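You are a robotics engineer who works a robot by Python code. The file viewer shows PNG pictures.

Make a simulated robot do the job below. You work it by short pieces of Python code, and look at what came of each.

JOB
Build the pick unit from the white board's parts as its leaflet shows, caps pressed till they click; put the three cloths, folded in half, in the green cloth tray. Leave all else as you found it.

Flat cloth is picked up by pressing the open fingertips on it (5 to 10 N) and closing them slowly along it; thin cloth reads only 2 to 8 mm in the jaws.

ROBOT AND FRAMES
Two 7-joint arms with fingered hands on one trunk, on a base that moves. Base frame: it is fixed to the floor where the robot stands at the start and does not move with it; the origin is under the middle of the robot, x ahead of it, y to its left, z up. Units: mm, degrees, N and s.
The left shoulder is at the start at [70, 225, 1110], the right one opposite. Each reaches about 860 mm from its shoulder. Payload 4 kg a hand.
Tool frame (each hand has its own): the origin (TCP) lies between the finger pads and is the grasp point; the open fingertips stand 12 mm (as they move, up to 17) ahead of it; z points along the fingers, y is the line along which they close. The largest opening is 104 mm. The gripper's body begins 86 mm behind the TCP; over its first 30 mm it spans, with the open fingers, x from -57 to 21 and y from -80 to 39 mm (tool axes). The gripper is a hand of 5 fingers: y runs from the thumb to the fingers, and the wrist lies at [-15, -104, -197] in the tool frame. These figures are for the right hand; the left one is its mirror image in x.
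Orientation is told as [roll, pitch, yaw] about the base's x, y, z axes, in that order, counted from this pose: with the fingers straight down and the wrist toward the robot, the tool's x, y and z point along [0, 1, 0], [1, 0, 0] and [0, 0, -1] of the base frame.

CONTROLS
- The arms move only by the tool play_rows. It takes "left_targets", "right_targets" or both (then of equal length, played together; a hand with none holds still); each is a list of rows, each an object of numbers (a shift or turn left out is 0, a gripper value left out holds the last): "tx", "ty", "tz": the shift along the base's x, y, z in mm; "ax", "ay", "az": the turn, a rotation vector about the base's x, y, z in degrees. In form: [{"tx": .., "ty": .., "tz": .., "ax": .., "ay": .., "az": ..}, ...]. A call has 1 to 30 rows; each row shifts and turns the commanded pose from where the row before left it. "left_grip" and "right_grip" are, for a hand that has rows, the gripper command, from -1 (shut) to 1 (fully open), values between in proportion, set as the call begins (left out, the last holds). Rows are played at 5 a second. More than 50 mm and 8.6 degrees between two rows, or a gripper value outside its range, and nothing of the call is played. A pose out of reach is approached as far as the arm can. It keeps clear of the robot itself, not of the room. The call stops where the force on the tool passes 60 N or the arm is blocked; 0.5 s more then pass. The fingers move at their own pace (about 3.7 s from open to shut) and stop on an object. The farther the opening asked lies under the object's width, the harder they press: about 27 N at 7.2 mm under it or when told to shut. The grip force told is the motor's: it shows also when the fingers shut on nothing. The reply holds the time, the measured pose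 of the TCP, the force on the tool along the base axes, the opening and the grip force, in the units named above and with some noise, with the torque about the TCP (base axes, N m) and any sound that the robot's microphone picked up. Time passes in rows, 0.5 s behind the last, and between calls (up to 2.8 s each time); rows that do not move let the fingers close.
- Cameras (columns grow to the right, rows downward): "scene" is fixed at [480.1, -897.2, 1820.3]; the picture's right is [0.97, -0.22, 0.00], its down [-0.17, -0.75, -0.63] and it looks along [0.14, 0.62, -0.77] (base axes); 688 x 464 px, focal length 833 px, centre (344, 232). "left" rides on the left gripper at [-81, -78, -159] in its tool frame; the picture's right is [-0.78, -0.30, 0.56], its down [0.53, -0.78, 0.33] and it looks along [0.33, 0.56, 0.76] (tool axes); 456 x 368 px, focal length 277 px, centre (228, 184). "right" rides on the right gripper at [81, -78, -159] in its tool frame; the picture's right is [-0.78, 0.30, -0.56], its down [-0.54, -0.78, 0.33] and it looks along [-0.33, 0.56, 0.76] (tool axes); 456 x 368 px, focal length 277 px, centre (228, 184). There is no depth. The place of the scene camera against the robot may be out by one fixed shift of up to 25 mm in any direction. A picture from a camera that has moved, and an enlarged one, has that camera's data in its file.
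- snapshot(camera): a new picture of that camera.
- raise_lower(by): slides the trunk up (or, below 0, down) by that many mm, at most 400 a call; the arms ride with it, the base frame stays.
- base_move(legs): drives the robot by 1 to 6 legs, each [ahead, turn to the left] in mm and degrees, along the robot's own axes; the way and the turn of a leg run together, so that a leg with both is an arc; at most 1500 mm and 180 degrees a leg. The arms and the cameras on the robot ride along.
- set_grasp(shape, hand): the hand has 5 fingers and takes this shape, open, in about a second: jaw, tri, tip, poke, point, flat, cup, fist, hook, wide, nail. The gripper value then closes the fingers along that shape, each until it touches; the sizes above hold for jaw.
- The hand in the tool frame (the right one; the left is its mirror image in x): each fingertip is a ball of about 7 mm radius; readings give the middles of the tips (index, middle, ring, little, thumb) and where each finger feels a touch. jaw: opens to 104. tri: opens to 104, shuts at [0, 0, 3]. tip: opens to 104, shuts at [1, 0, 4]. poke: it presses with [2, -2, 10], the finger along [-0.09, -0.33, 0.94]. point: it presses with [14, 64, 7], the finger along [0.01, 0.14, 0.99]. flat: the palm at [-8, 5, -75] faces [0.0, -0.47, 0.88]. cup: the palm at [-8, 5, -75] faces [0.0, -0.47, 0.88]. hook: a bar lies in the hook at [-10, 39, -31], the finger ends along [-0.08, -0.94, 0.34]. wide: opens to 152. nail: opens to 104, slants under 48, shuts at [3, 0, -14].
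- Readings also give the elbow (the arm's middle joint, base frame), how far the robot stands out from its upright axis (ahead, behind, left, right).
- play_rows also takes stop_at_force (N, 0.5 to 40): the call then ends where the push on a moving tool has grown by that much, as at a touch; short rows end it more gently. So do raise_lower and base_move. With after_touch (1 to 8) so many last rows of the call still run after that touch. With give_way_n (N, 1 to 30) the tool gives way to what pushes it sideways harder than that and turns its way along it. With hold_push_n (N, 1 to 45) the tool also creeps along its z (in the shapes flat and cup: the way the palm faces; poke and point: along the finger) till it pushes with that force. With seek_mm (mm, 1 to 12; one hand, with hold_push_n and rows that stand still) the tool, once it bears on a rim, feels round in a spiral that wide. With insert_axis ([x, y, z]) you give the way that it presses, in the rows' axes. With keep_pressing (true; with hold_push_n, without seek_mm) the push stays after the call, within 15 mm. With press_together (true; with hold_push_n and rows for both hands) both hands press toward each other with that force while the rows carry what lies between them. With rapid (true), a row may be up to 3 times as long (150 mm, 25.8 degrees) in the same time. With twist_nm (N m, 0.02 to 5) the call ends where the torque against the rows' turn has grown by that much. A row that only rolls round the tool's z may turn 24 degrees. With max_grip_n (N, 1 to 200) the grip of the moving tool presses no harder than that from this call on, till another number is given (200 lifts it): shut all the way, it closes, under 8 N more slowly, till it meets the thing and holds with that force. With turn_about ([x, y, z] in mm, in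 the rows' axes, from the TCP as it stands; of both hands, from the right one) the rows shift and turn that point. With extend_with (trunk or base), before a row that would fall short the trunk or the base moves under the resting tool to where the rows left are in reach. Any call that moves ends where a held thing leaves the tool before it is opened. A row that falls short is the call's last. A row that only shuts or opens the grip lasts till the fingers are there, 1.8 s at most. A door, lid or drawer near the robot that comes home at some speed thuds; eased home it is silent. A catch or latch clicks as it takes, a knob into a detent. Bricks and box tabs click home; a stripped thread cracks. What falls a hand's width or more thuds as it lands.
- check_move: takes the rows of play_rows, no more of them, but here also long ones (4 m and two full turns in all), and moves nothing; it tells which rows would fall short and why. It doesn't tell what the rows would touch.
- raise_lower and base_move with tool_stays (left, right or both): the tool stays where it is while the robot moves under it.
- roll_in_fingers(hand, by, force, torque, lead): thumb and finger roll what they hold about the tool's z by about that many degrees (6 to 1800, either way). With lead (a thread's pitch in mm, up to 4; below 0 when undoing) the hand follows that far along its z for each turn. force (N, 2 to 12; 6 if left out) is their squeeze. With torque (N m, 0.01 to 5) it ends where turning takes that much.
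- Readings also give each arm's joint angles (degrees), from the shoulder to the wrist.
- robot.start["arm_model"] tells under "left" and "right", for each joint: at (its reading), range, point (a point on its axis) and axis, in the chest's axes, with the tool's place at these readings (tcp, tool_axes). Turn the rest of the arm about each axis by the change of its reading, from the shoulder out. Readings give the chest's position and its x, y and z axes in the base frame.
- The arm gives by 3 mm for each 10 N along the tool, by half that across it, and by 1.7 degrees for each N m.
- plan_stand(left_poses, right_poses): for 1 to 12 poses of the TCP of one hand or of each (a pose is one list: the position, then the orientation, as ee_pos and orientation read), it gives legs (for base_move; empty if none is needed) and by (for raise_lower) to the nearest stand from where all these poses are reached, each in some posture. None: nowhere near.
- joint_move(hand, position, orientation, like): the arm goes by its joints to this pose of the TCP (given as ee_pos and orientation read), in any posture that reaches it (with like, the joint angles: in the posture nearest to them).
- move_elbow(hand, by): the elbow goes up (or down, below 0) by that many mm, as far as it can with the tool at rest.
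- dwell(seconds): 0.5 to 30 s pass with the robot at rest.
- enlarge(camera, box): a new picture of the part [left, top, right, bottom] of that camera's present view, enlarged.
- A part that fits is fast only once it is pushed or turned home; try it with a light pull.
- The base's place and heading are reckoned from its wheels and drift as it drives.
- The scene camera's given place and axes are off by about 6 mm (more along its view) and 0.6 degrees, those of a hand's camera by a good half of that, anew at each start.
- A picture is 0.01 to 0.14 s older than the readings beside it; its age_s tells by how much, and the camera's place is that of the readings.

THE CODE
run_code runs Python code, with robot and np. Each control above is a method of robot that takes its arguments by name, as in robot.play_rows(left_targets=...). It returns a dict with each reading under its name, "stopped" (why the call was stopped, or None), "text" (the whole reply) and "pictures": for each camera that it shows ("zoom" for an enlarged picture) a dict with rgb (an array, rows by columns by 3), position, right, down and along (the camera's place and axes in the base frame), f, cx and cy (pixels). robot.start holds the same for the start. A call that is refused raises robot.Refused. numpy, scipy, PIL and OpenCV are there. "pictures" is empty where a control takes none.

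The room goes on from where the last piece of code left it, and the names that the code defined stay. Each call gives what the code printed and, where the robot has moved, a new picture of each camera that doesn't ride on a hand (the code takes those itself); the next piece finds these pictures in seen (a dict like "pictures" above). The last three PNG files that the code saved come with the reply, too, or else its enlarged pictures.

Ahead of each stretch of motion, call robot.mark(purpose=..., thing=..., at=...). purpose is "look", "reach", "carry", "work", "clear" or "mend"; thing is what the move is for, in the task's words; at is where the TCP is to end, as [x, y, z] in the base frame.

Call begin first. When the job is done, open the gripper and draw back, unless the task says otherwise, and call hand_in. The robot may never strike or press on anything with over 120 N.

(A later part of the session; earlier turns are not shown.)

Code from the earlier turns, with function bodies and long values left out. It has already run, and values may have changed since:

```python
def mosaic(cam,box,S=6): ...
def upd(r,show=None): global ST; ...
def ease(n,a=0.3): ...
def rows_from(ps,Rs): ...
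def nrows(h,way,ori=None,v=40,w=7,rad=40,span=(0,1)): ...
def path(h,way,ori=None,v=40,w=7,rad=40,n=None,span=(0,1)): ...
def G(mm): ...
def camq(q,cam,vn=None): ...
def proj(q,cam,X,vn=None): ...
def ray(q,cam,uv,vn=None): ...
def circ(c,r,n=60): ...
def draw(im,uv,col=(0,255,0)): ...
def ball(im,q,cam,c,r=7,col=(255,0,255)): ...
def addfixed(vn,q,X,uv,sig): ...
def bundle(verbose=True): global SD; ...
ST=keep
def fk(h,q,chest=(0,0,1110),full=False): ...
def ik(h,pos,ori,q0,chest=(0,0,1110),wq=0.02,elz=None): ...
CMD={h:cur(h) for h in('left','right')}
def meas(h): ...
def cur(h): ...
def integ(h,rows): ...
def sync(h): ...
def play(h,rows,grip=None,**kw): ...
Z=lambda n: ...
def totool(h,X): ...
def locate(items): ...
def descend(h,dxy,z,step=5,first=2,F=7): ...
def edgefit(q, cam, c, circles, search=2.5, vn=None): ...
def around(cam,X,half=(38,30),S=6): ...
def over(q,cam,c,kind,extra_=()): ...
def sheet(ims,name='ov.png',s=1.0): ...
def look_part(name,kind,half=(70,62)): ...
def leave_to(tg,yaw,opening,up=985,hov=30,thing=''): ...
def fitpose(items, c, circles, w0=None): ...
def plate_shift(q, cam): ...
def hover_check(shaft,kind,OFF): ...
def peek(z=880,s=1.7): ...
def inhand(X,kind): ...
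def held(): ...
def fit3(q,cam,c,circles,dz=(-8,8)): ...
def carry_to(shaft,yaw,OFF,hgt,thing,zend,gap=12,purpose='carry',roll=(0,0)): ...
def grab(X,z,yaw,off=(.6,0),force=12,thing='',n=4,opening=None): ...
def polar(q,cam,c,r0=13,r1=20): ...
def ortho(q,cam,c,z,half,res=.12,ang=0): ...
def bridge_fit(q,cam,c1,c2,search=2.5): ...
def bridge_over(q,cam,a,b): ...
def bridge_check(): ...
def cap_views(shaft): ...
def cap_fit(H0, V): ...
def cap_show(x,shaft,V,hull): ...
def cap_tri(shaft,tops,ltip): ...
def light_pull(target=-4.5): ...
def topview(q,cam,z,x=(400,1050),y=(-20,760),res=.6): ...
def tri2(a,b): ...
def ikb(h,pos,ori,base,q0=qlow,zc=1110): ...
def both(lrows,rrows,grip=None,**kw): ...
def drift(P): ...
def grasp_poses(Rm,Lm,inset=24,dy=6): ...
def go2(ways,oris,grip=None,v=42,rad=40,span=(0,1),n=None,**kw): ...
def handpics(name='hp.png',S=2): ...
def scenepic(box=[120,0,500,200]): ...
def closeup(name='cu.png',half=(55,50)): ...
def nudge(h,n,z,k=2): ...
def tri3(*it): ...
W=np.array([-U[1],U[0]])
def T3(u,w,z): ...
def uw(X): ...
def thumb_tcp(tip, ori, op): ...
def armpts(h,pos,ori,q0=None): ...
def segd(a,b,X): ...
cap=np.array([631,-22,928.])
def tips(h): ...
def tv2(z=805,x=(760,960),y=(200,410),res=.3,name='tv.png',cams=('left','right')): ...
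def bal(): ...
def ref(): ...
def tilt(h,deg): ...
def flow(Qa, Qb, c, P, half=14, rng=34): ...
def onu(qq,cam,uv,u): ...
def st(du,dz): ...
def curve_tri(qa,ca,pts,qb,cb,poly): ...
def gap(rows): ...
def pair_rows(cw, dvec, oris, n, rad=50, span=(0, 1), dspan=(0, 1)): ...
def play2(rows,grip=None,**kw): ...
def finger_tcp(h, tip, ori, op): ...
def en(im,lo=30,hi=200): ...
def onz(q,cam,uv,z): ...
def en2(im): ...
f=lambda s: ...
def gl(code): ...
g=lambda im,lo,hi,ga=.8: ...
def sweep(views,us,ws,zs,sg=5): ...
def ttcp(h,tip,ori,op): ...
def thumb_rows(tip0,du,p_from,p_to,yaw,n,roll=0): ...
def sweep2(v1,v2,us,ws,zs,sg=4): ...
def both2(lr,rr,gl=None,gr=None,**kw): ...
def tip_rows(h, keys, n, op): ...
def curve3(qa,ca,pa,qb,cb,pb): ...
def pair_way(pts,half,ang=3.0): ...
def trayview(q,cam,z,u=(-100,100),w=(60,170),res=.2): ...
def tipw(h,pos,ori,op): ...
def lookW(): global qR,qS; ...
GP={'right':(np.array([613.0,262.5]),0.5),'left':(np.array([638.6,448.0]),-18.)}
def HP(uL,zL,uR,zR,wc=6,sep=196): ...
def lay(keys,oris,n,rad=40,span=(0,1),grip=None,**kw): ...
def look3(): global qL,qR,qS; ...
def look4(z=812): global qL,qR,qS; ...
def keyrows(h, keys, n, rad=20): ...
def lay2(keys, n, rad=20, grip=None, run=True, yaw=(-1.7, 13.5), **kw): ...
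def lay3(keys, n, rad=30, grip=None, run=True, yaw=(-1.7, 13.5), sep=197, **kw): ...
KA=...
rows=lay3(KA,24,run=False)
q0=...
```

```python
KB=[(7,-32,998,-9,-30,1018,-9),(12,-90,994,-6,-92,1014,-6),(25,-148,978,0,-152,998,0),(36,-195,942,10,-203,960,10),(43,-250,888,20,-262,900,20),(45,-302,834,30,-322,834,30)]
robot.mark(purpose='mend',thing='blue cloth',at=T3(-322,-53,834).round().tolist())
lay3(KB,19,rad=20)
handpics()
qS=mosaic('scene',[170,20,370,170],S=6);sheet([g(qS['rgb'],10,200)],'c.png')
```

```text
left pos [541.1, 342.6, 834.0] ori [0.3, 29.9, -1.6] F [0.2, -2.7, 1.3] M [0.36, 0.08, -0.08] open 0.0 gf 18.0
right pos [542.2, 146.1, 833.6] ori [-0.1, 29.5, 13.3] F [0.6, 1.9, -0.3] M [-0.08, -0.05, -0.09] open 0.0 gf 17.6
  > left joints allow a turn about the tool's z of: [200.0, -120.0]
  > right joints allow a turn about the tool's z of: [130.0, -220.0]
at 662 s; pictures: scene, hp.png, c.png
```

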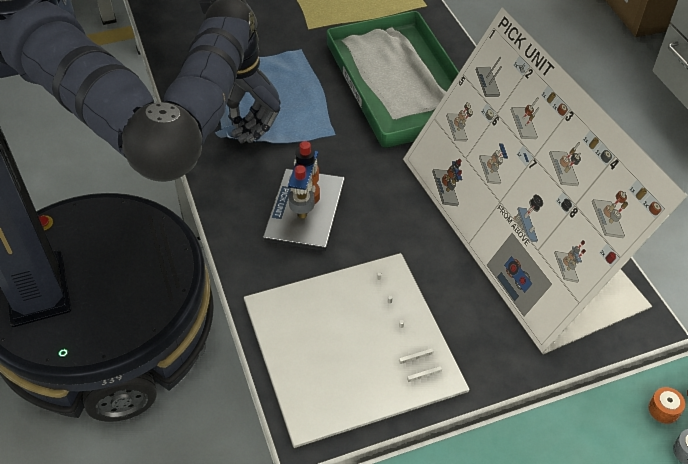

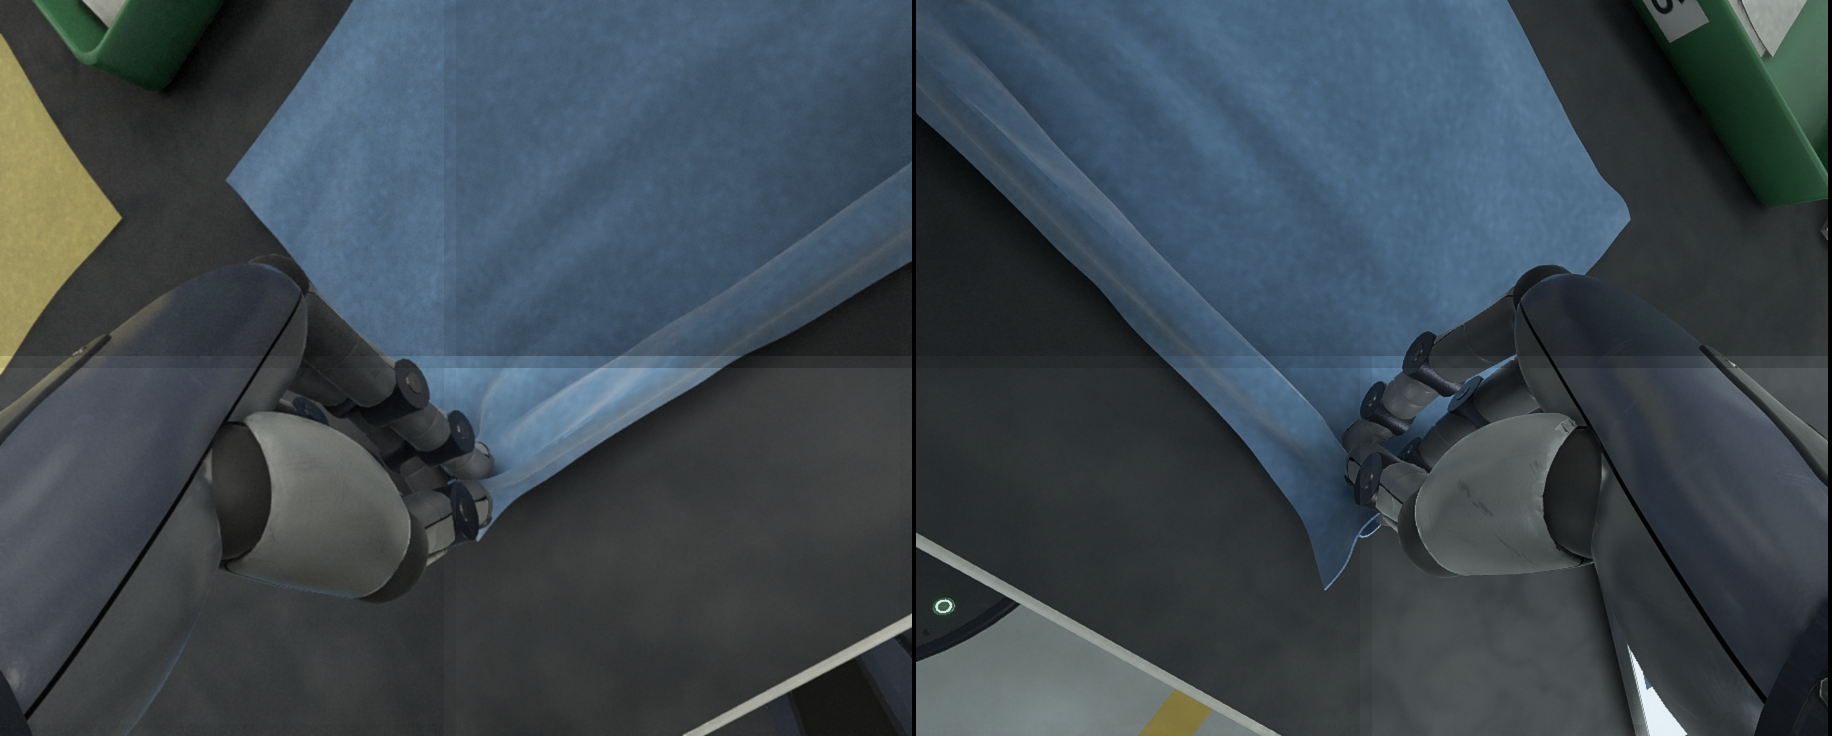

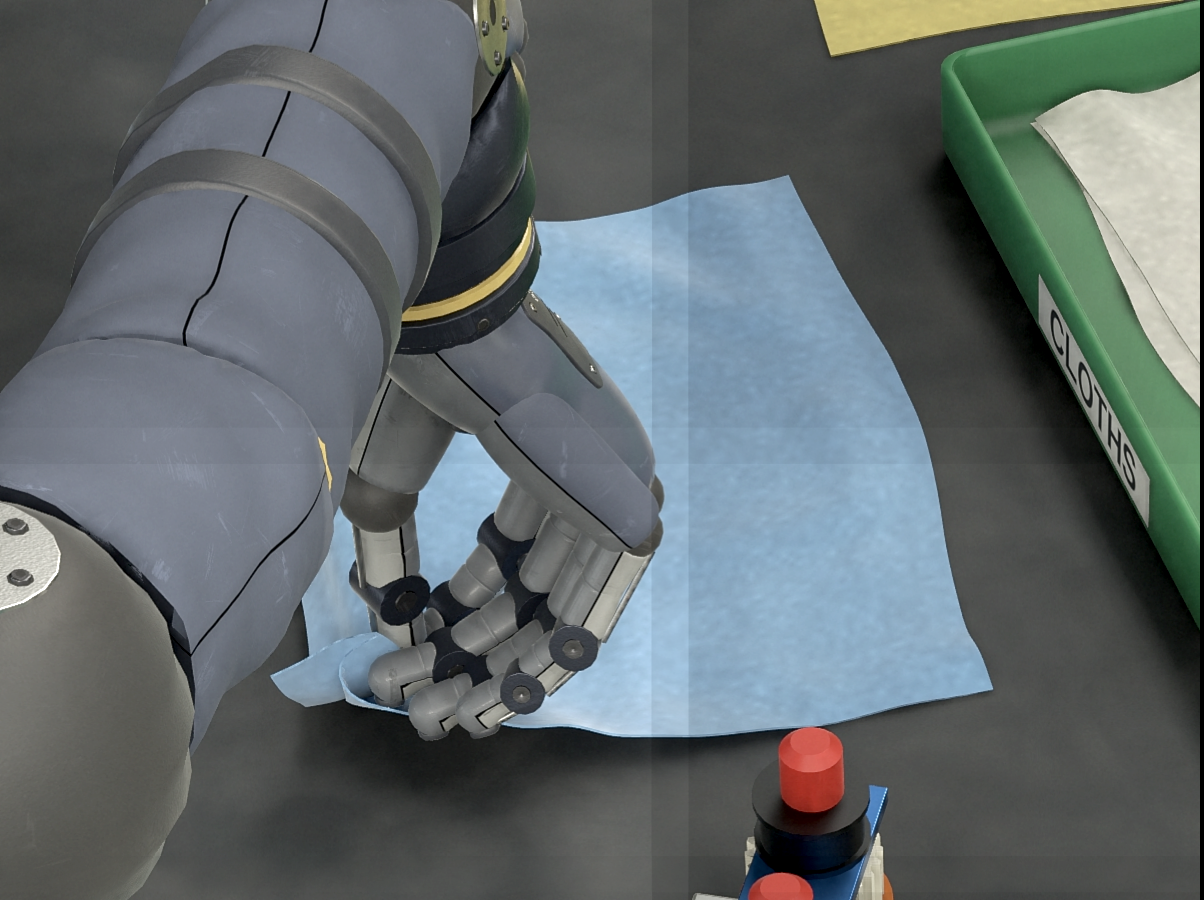

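```python
qL=mosaic('left',[0,0,456,368],S=2);qR=mosaic('right',[0,0,456,368],S=2)
for nm,it in [('fl',((qL,'left',(227,180)),(qS,'scene',(790,177)))),('fr',((qR,'right',(1630-916,218)),(qS,'scene',(992,688))))]:
    X,e=tri3(*it);print(nm,X,uw(X),e)
print([uw(onz(qS,'scene',p,804)).tolist() for p in [(790,177),(820,235),(850,290),(885,350),(920,420),(940,505),(955,590),(968,632),(992,688)]])
print('left side',[uw(onz(qS,'scene',p,804)).tolist() for p in [(740,185),(680,197),(620,213),(560,221)]])
print('right side',[uw(onz(qS,'scene',p,804)).tolist() for p in [(900,707),(780,730),(680,736),(620,736),(540,728)]])
sheet([trayview(q,c,804,u=(-380,-100),w=(-110,200),res=.5) for q,c in((qL,'left'),(qR,'right'),(qS,'scene'))],'a.png')
```

```text
fl [700. 372. 804.] [-140.4  154.3] [0.8, 0.8]
fr [710. 127. 804.] [-157.4  -90.3] [1.3, 1.3]
[[-141.2, 153.9], [-141.2, 122.9], [-140.8, 93.9], [-139.6, 62.8], [-140.0, 28.0], [-146.9, -10.8], [-154.9, -47.8], [-157.2, -66.2], [-158.4, -91.0]]
left side [[-157.6, 155.4], [-177.5, 156.0], [-197.9, 154.7], [-217.1, 157.2]]
right side [[-186.2, -89.5], [-221.9, -87.0], [-249.9, -79.7], [-266.2, -73.9], [-287.0, -63.0]]
at 662 s; pictures: a.png
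```

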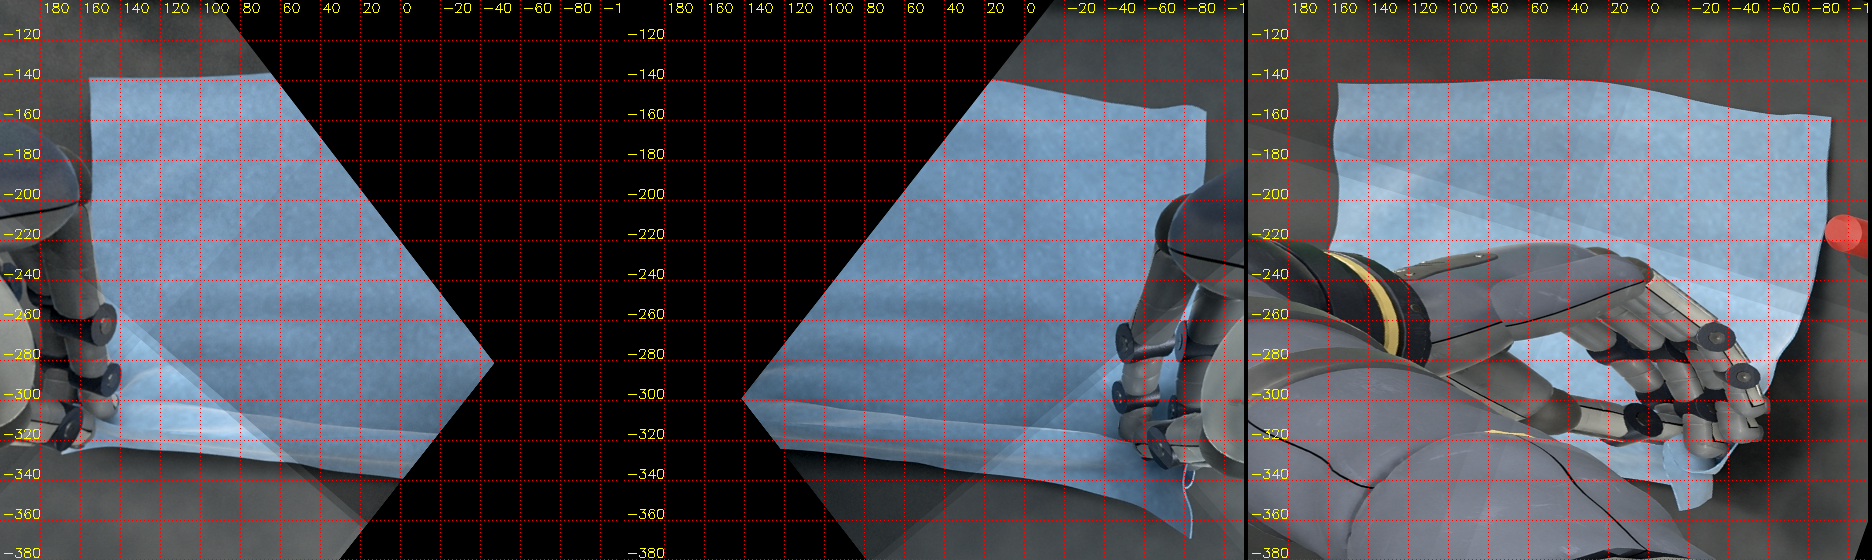

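```python
robot.mark(purpose='clear',thing='blue cloth',at=[542,146,910])
rows=[{'tx':-2.},{'tx':-2.,'tz':1.},{'tz':3.},{'tz':5.},{'tz':5.}]
both(rows,rows,G(30))
r=upd(robot.raise_lower(by=65),['left','right'])
for h in GP: CMD[h]=meas(h)
print(ST['chest position'])
qL=mosaic('left',[0,0,456,368],S=3);qR=mosaic('right',[0,0,456,368],S=3);qS=mosaic('scene',[170,20,370,170],S=6)
sheet([trayview(q,c,804,u=(-420,-110),w=(-110,200),res=.5) for q,c in((qL,'left'),(qR,'right'),(qS,'scene'))],'a.png')
sheet([g(qL['rgb'],10,170),g(qR['rgb'],10,170)],'b.png',.68)
```

```text
left pos [537.3, 343.4, 847.7] ori [0.3, 29.8, -1.6] F [0.1, -2.3, 0.7] M [0.42, 0.09, -0.16] open 29.6 gf 0.1
right pos [537.9, 145.7, 848.0] ori [-0.1, 29.5, 13.3] F [0.8, 0.3, -0.8] M [0.08, 0.03, -0.08] open 31.2 gf 0.0
  > left joints allow a turn about the tool's z of: [200.0, -120.0]
  > right joints allow a turn about the tool's z of: [130.0, -220.0]
left pos [536.9, 342.6, 912.1] ori [0.3, 29.9, -1.6] F [0.7, -2.4, 2.1] M [0.49, 0.2, -0.01] open 29.6 gf 0.1
right pos [537.9, 146.0, 912.4] ori [0.0, 29.6, 13.3] F [1.0, 1.0, -0.6] M [-0.09, -0.06, -0.24] open 31.2 gf 0.1
[172.4, 350.5, 1173.3]
at 664 s; pictures: scene, a.png, b.png
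```

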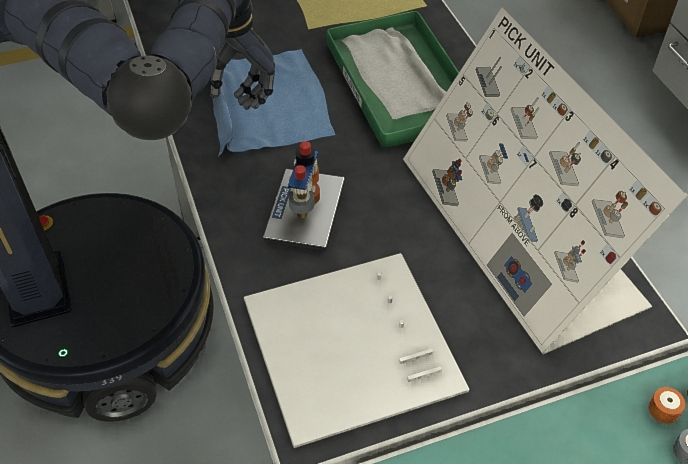

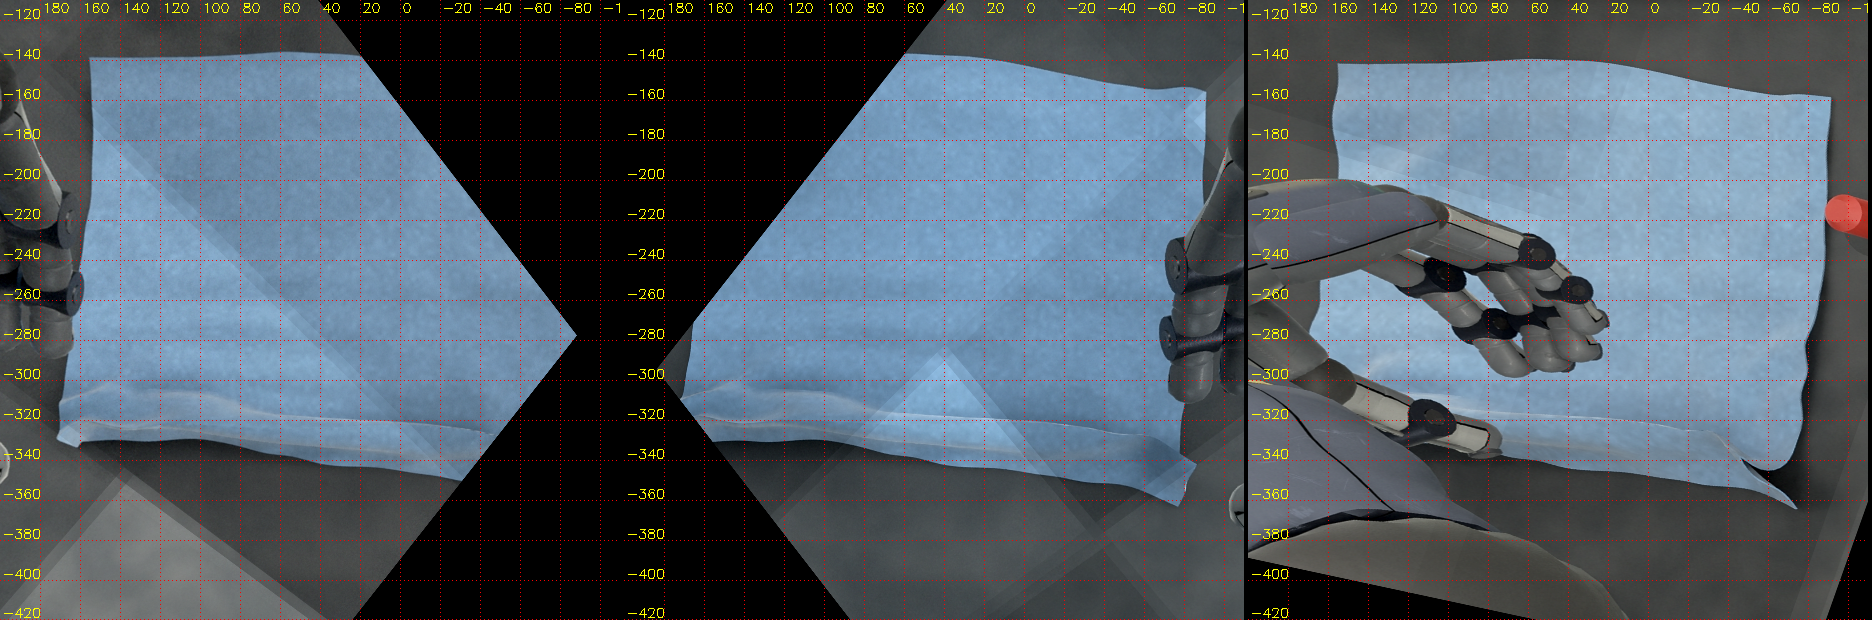

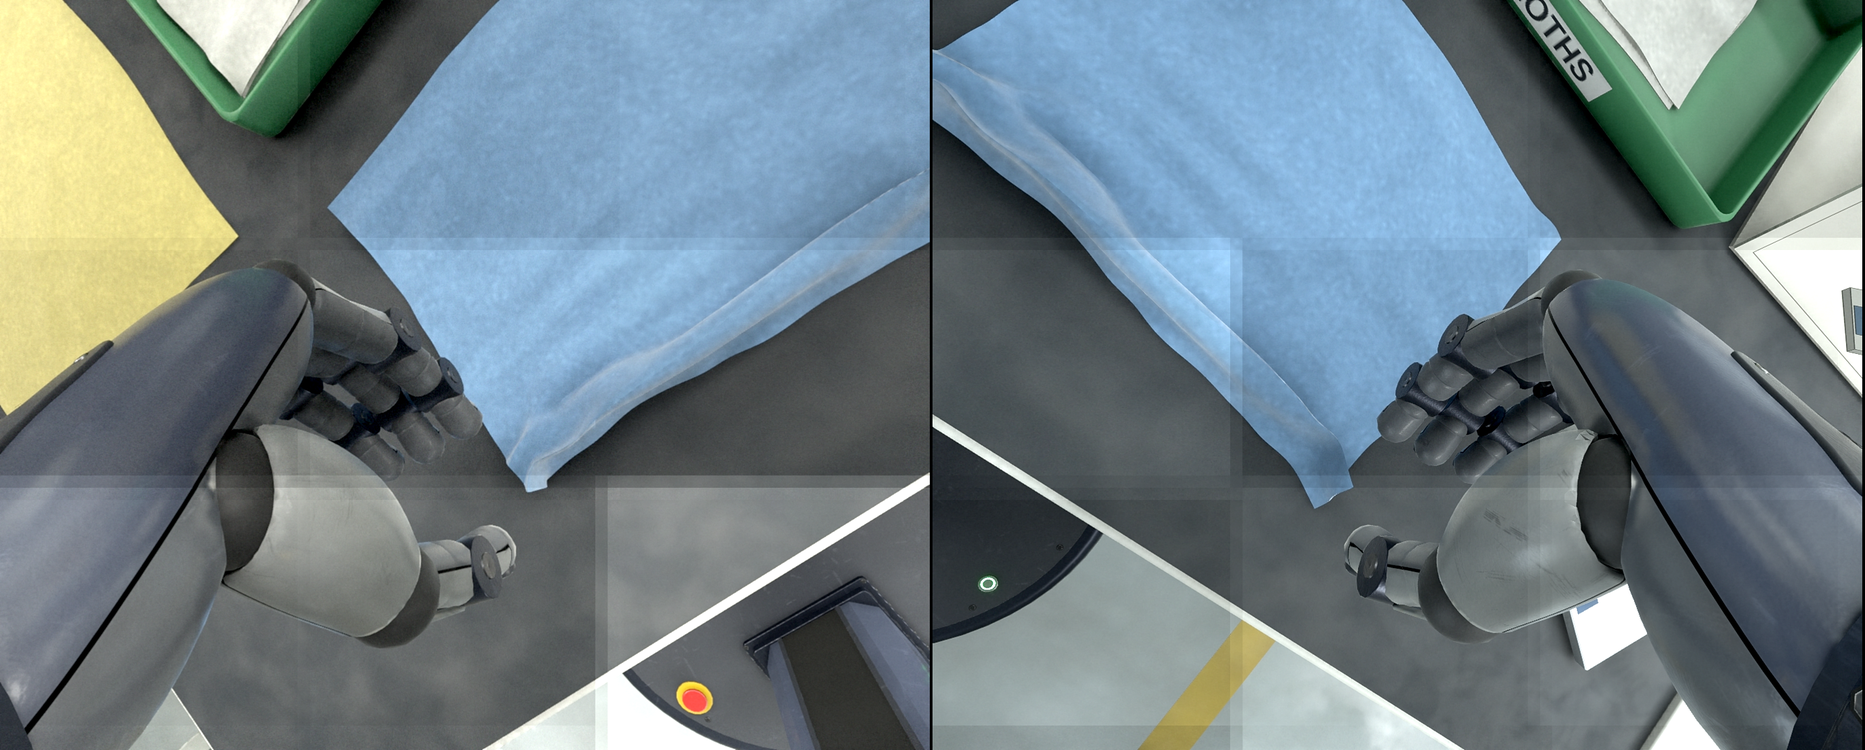

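```python
qS2=mosaic('scene',[200,100,270,165],S=12);a=mosaic('left',[230,170,330,250],S=8);b=mosaic('right',[140,190,230,260],S=8)
sheet([g(qS2['rgb'],20,200),g(a['rgb'],20,190)],'a.png');sheet([g(b['rgb'],20,170)],'b.png')
```

```text
at 664 s; pictures: a.png, b.png
```

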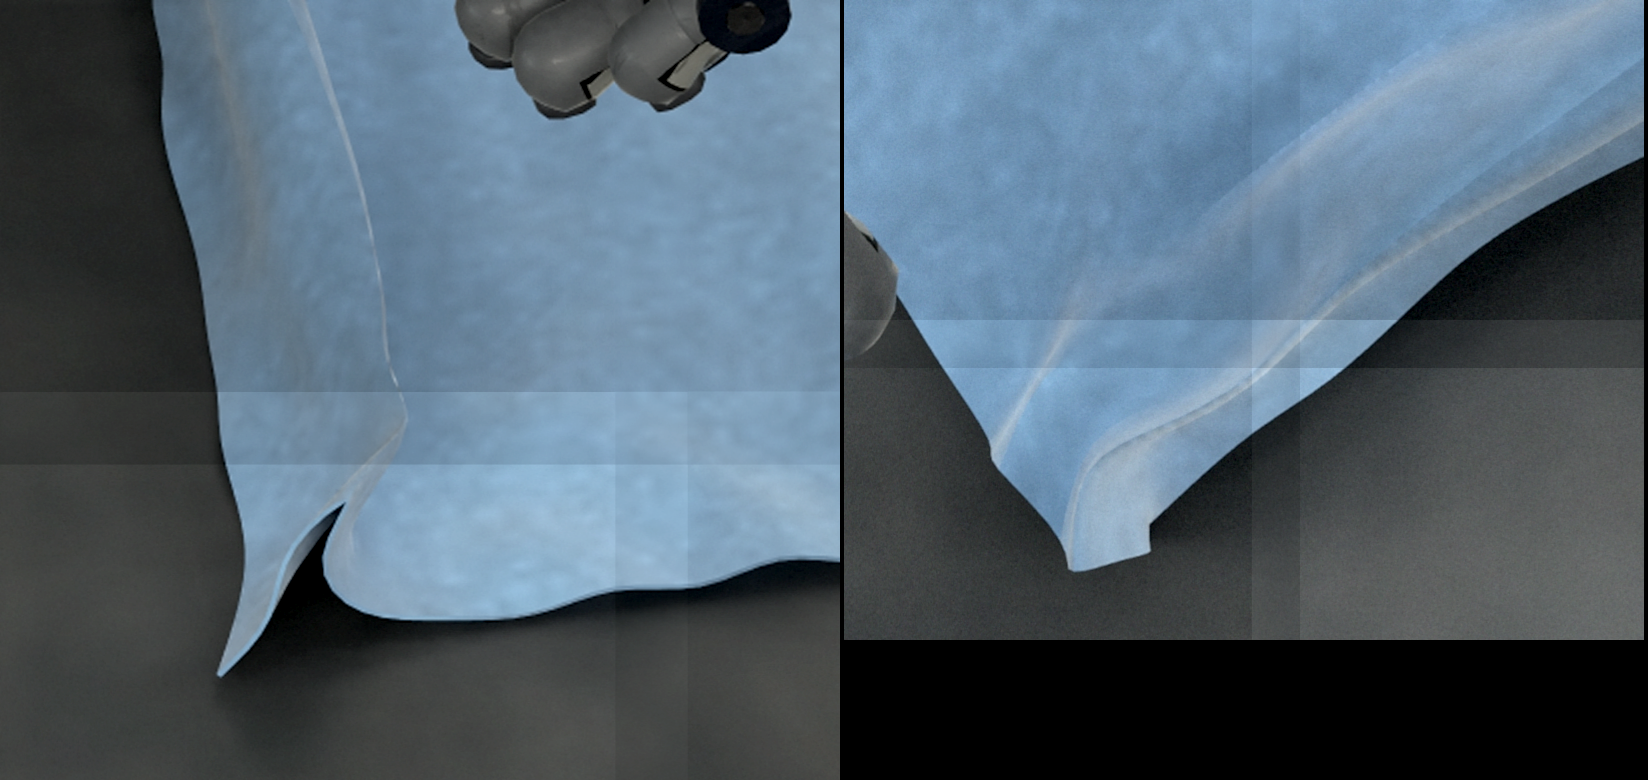

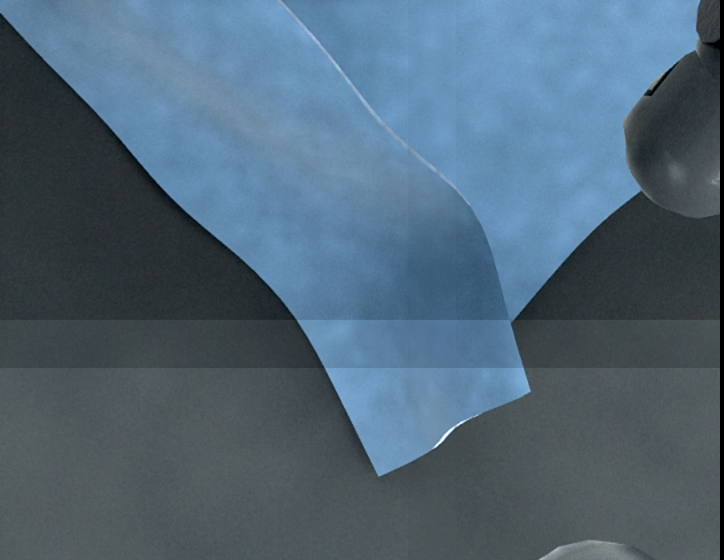

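```python
GP={'right':(T3(-277,-59,0)[:2],7.),'left':(T3(-262,142,0)[:2],-5.)};print(GP)
ways={h:[np.r_[GP[h][0]+[4,0],880],np.r_[GP[h][0]+[3,0],842]] for h in GP};oris={h:[0,0,GP[h][1]] for h in GP}
robot.mark(purpose='reach',thing='blue cloth',at=np.r_[GP['right'][0],812].round().tolist())
go2(ways,oris,G(46),v=30,span=(0,.9))
qL=mosaic('left',[100,0,456,368],S=3);qR=mosaic('right',[0,0,356,368],S=3)
sheet([trayview(q,c,804,u=(-380,-110),w=(-110,200),res=.35) for q,c in((qL,'left'),(qR,'right'))],'a.png')
for h in GP: print([np.r_[uw(x),x[2]].tolist() for x in tips(h)[[0,1,4]]])
```

```text
{'right': (array([587.65, 144.96]), 7.0), 'left': (array([580.5 , 346.39]), -5.0)}
left pos [583.2, 345.8, 842.8] ori [-0.1, 0.1, -5.0] F [-0.2, -1.2, 0.7] M [0.2, 0.15, 0.12] open 44.5 gf 0.1
right pos [590.6, 145.0, 842.9] ori [0.2, 0.3, 7.2] F [0.5, 0.3, 1.3] M [-0.03, 0.25, -0.02] open 45.2 gf 0.1
  > left joints allow a turn about the tool's z of: [70.0, -80.0]
  > right joints allow a turn about the tool's z of: [90.0, -250.0]
[[-244.1, -52.5, 839.0], [-243.7, -70.3, 839.4], [-304.7, -60.0, 840.6]]
[[-231.1, 129.2, 839.3], [-228.1, 146.5, 838.1], [-290.3, 147.3, 840.6]]
at 666 s; pictures: scene, a.png
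```

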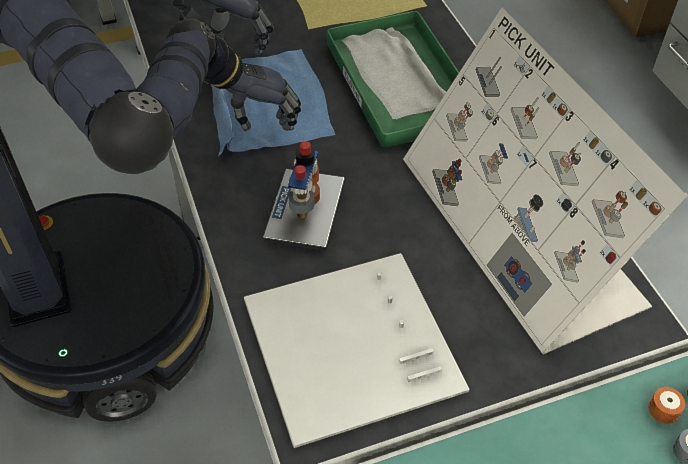

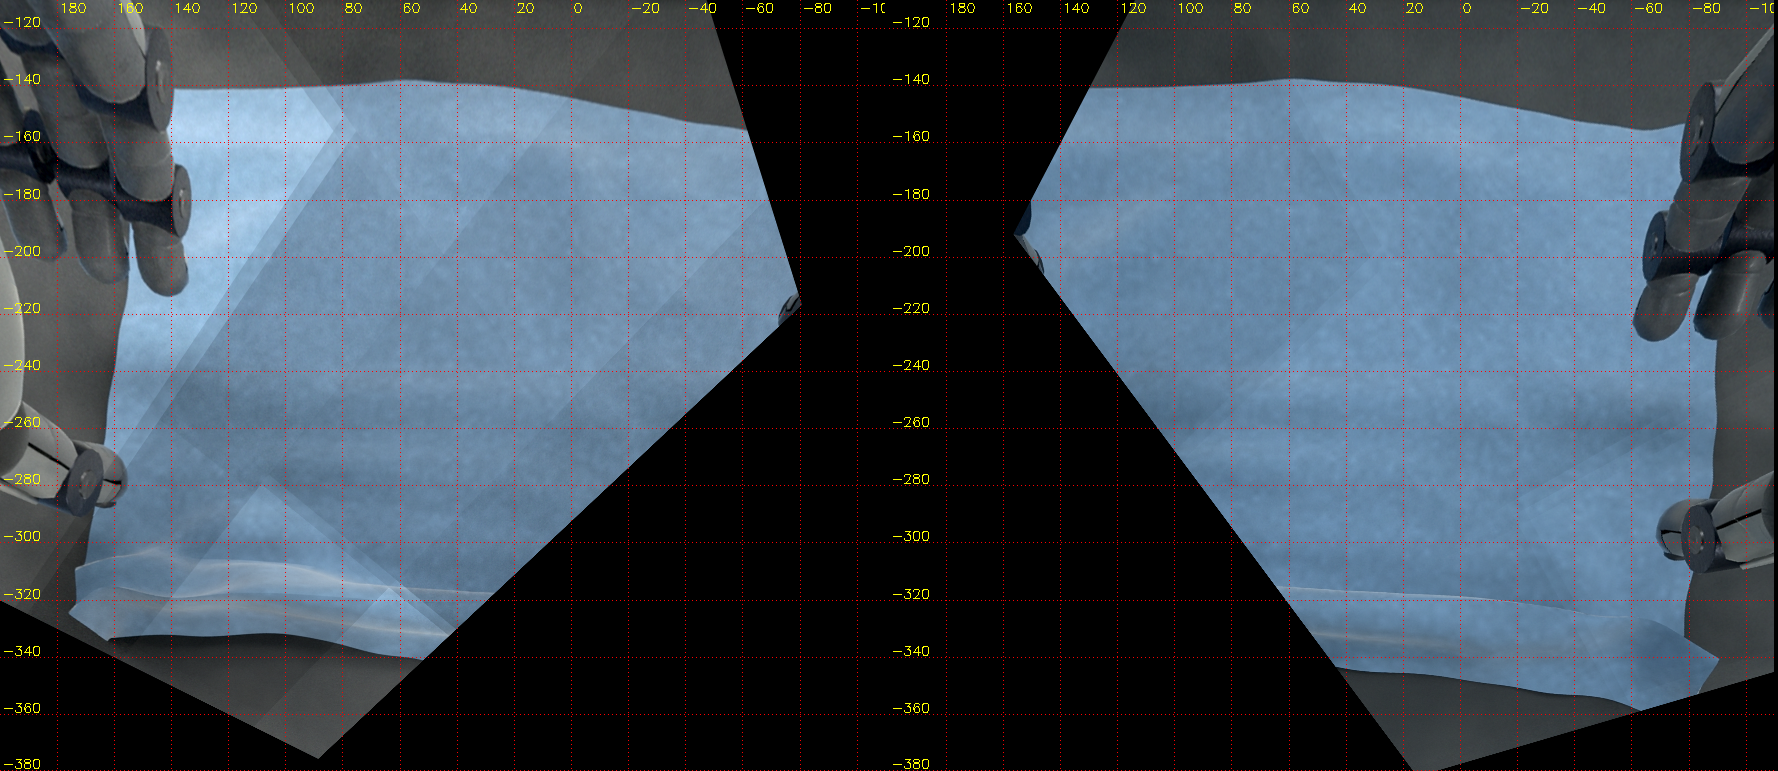

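```python
GP={'right':(T3(-278,-59,0)[:2],7.),'left':(T3(-263,142,0)[:2],-5.)}
rows={h:path(h,[np.r_[GP[h][0],826],np.r_[GP[h][0],815]],[0,0,GP[h][1]],n=4,rad=8) for h in GP}
play2(rows)
robot.mark(purpose='work',thing='blue cloth',at=np.r_[GP['right'][0],812].round().tolist())
r=both(Z(5),Z(5),hold_push_n=8)
for h in GP: print([np.r_[uw(x),x[2]].tolist() for x in tips(h)[[0,1,4]]])
rows={h:[dict(tz=-.10,**tilt(h,-.06)) for _ in range(9)] for h in GP}
r=both(rows['left'],rows['right'],-1,max_grip_n=18)
for h in GP: print([np.r_[uw(x),x[2]].tolist() for x in tips(h)[[0,1,4]]])
qL=mosaic('left',[150,130,400,368],S=3.6);qR=mosaic('right',[56,130,306,368],S=3.6)
sheet([g(qL['rgb'],10,180),g(qR['rgb'],10,180)],'b.png')
```

```text
left pos [579.5, 346.9, 814.8] ori [0.0, 0.1, -5.0] F [0.5, -0.7, 0.8] M [0.11, 0.29, 0.16] open 44.5 gf 0.2
right pos [586.9, 145.2, 814.6] ori [0.0, -0.2, 7.2] F [0.4, 0.6, 1.3] M [-0.07, 0.07, -0.04] open 45.2 gf 0.0
  > left joints allow a turn about the tool's z of: [70.0, -80.0]
  > right joints allow a turn about the tool's z of: [90.0, -40.0]
left pos [579.7, 346.7, 812.1] ori [-0.1, -0.2, -4.9] F [1.2, 0.4, 8.2] M [0.13, 0.31, 0.09] open 46.4 gf 0.0
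right pos [586.1, 145.5, 812.0] ori [-0.1, -0.2, 6.7] F [1.1, 1.4, 6.7] M [-0.43, 0.34, -0.1] open 46.7 gf 0.0
  > left_mean force: [1.1, -0.17, 5.72]
  > right_mean force: [0.92, 1.56, 4.96]
  > left joints allow a turn about the tool's z of: [80.0, -80.0]
  > right joints allow a turn about the tool's z of: [90.0, -40.0]
[[-248.5, -51.7, 808.3], [-248.2, -69.6, 808.8], [-309.7, -59.2, 809.0]]
[[-234.4, 130.5, 808.7], [-231.5, 147.8, 807.6], [-293.7, 148.6, 809.7]]
left pos [580.5, 347.4, 810.6] ori [0.0, -1.1, -4.9] F [2.9, 0.5, 8.3] M [0.21, 0.09, 0.01] open 14.8 gf 17.6
right pos [585.4, 146.1, 812.4] ori [-0.1, -0.6, 6.8] F [-4.2, 0.7, 9.1] M [-0.16, 0.09, -0.16] open 8.7 gf 17.7
  > right_touch: [-, -, -, -, [3.5, -28.4, 11.7]]
  > left joints allow a turn about the tool's z of: [80.0, -80.0]
  > right joints allow a turn about the tool's z of: [90.0, -40.0]
[[-272.7, -51.6, 808.2], [-277.1, -68.5, 809.6], [-304.6, -58.9, 808.5]]
[[-260.8, 136.7, 809.7], [-244.4, 150.2, 808.9], [-270.7, 143.9, 810.7]]
at 672 s; pictures: scene, b.png
```

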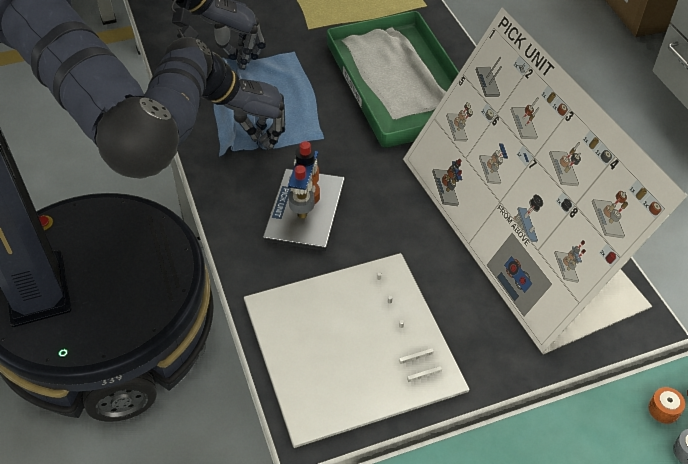

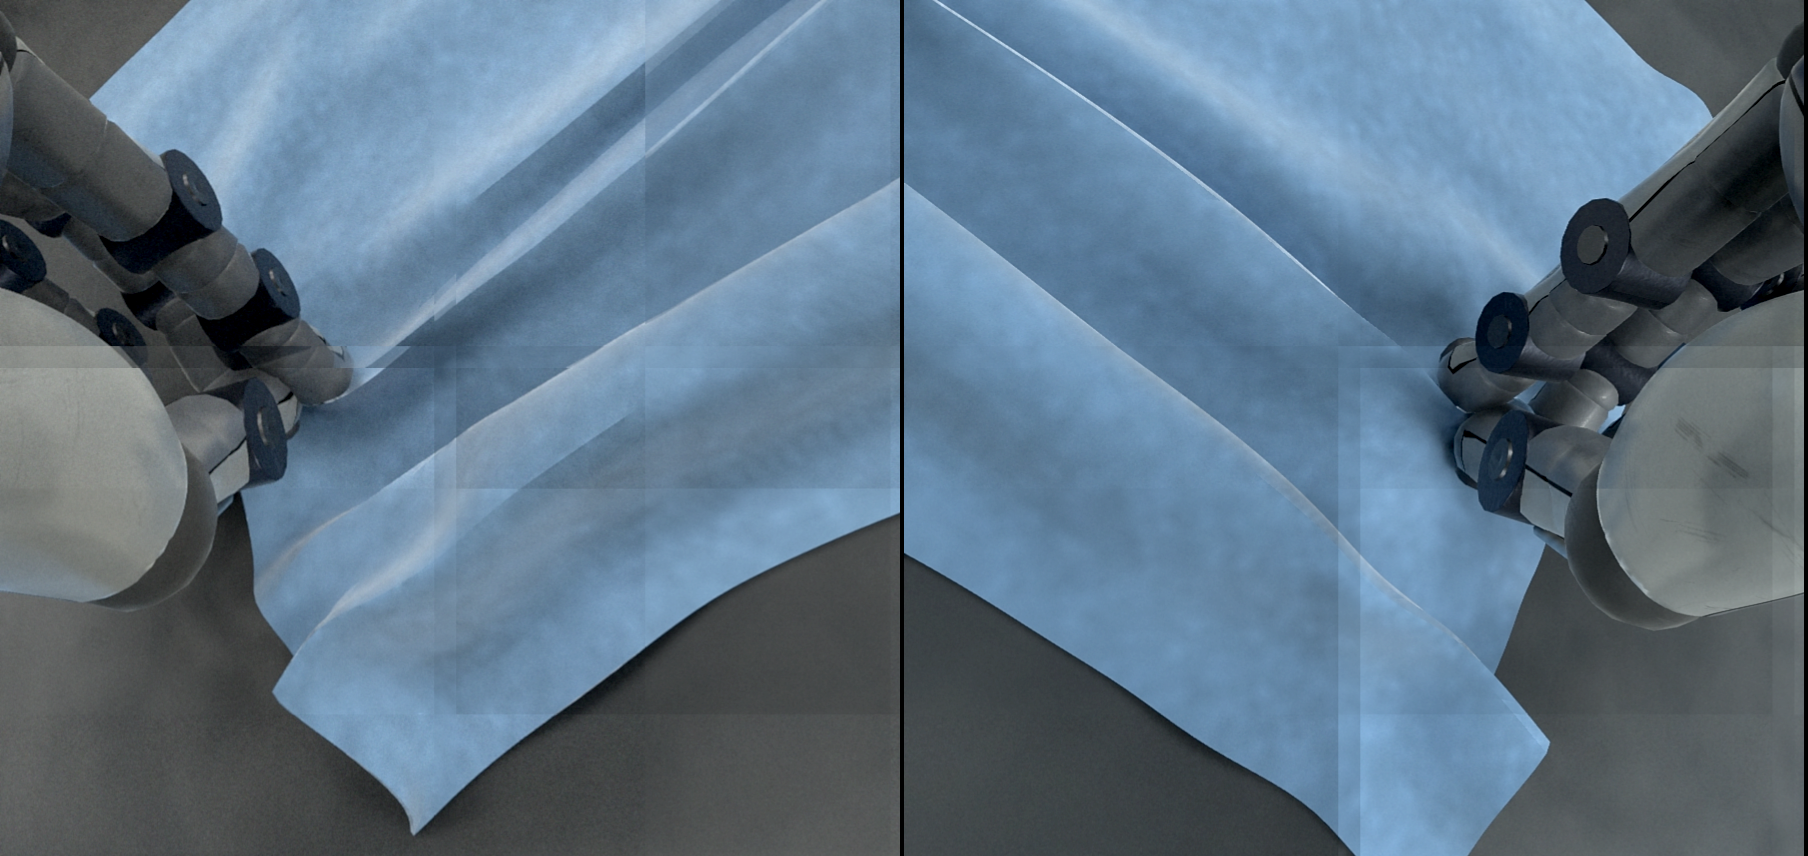

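```python
robot.mark(purpose='carry',thing='blue cloth',at=T3(-230,-70,965).round().tolist())
for h in GP: CMD[h]=meas(h)
rows=[{'tz':2.},{'tz':3.},{'tz':5.},{'tz':8.}]
r=both(rows,rows)
for h in GP: print([np.r_[uw(x),x[2]].tolist() for x in tips(h)[[0,1,4]]])
qL=mosaic('left',[150,130,400,368],S=3.6);qR=mosaic('right',[56,130,306,368],S=3.6)
sheet([g(qL['rgb'],10,180),g(qR['rgb'],10,180)],'b.png')
```

```text
left pos [579.5, 347.2, 824.8] ori [0.1, -0.6, -4.9] F [0.0, -0.4, -1.2] M [0.04, -0.06, -0.08] open 0.0 gf 18.0
right pos [586.3, 144.6, 826.1] ori [-0.2, -0.6, 6.7] F [1.5, 1.1, 0.6] M [-0.09, 0.41, -0.07] open 0.0 gf 18.3
  > left joints allow a turn about the tool's z of: [70.0, -80.0]
  > right joints allow a turn about the tool's z of: [90.0, -40.0]
[[-280.9, -50.5, 823.3], [-279.0, -69.9, 822.8], [-288.9, -59.3, 824.5]]
[[-270.2, 138.2, 823.0], [-251.2, 151.8, 820.6], [-261.3, 146.7, 825.7]]
at 674 s; pictures: scene, b.png
```

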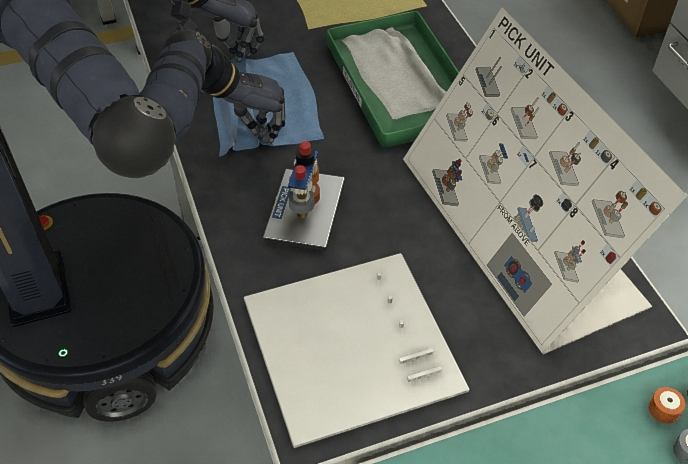

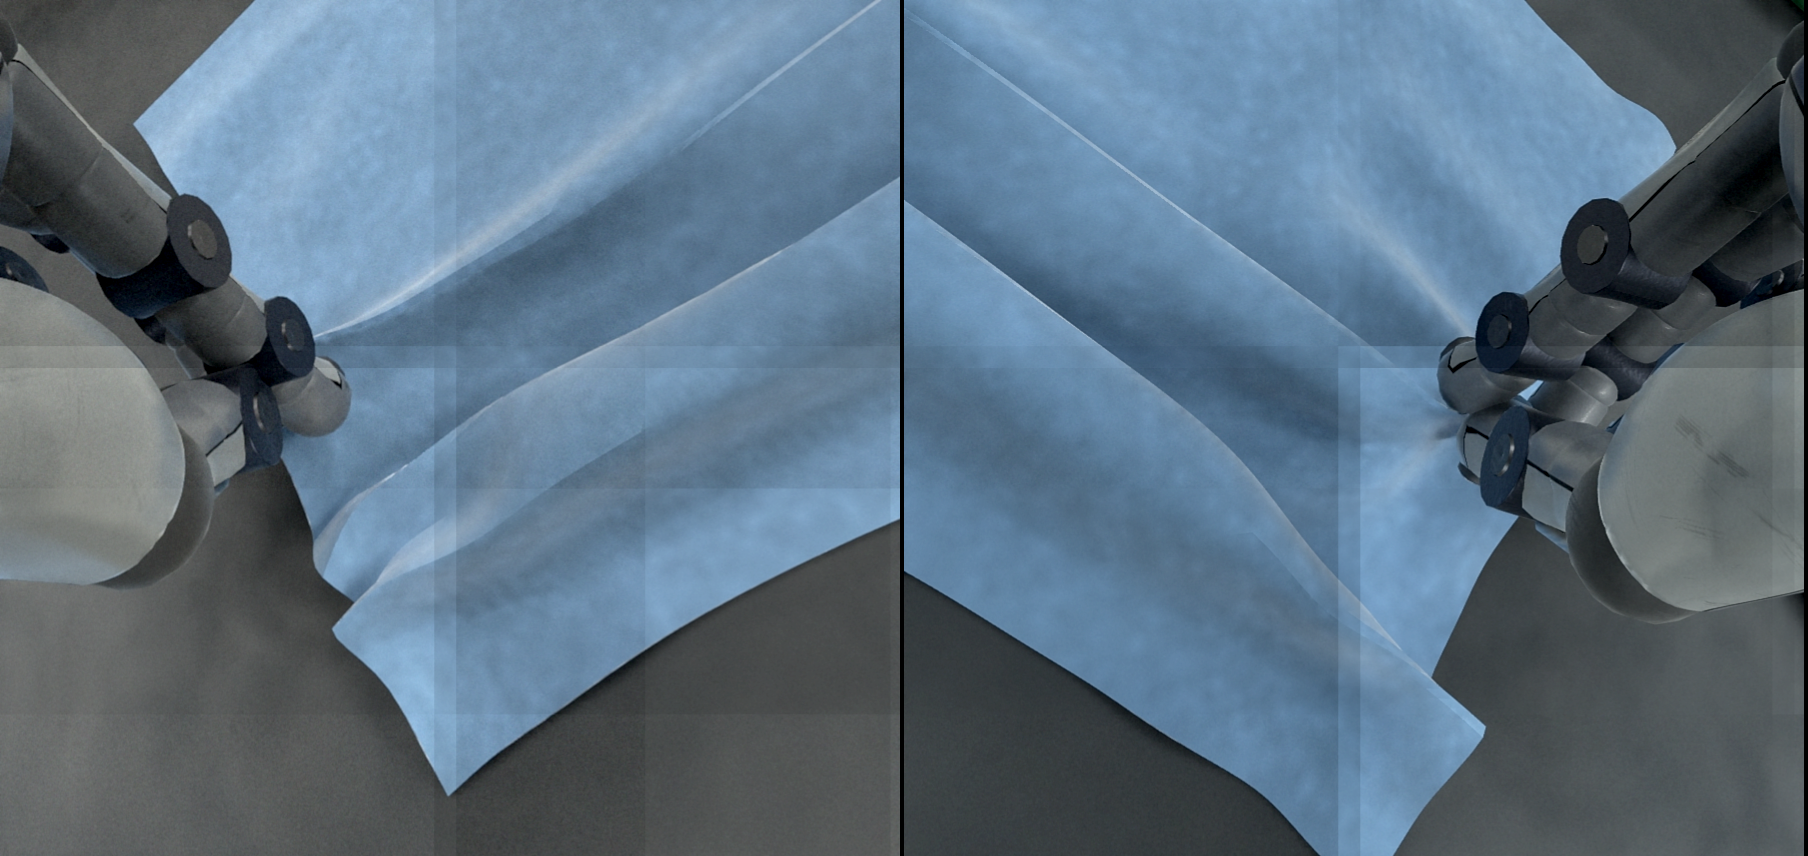

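```python
OT={'left':[0,-10,0.3],'right':[0,-10,12.3]}
rows=pair_rows([T3(-262,40,890),T3(-225,20,950),T3(-200,8,975)],np.r_[W*203,0],OT,10,rad=50,span=(.2,1),dspan=(.1,1))
play2(rows)
def hang():
    global qL,qR,qS
    qS=mosaic('scene',[220,0,400,150],S=6)
    qL=mosaic('left',[170,100,456,368],S=3);qR=mosaic('right',[0,100,286,368],S=3)
    sheet([g(qL['rgb'],15,150),g(qR['rgb'],15,150)],'b.png');sheet([g(qS['rgb'],10,200)],'c.png')
hang()
```

```text
left pos [646.0, 320.4, 975.6] ori [0.0, -10.0, 0.2] F [0.7, -0.7, -0.8] M [0.17, 0.08, 0.21] open 0.0 gf 18.1
right pos [668.4, 119.6, 974.8] ori [-0.2, -10.1, 12.6] F [-0.6, 1.1, 1.2] M [-0.19, 0.04, -0.16] open 0.0 gf 18.1
  > left joints allow a turn about the tool's z of: [250.0, -80.0]
  > right joints allow a turn about the tool's z of: [110.0, -220.0]
at 677 s; pictures: scene, b.png, c.png
```

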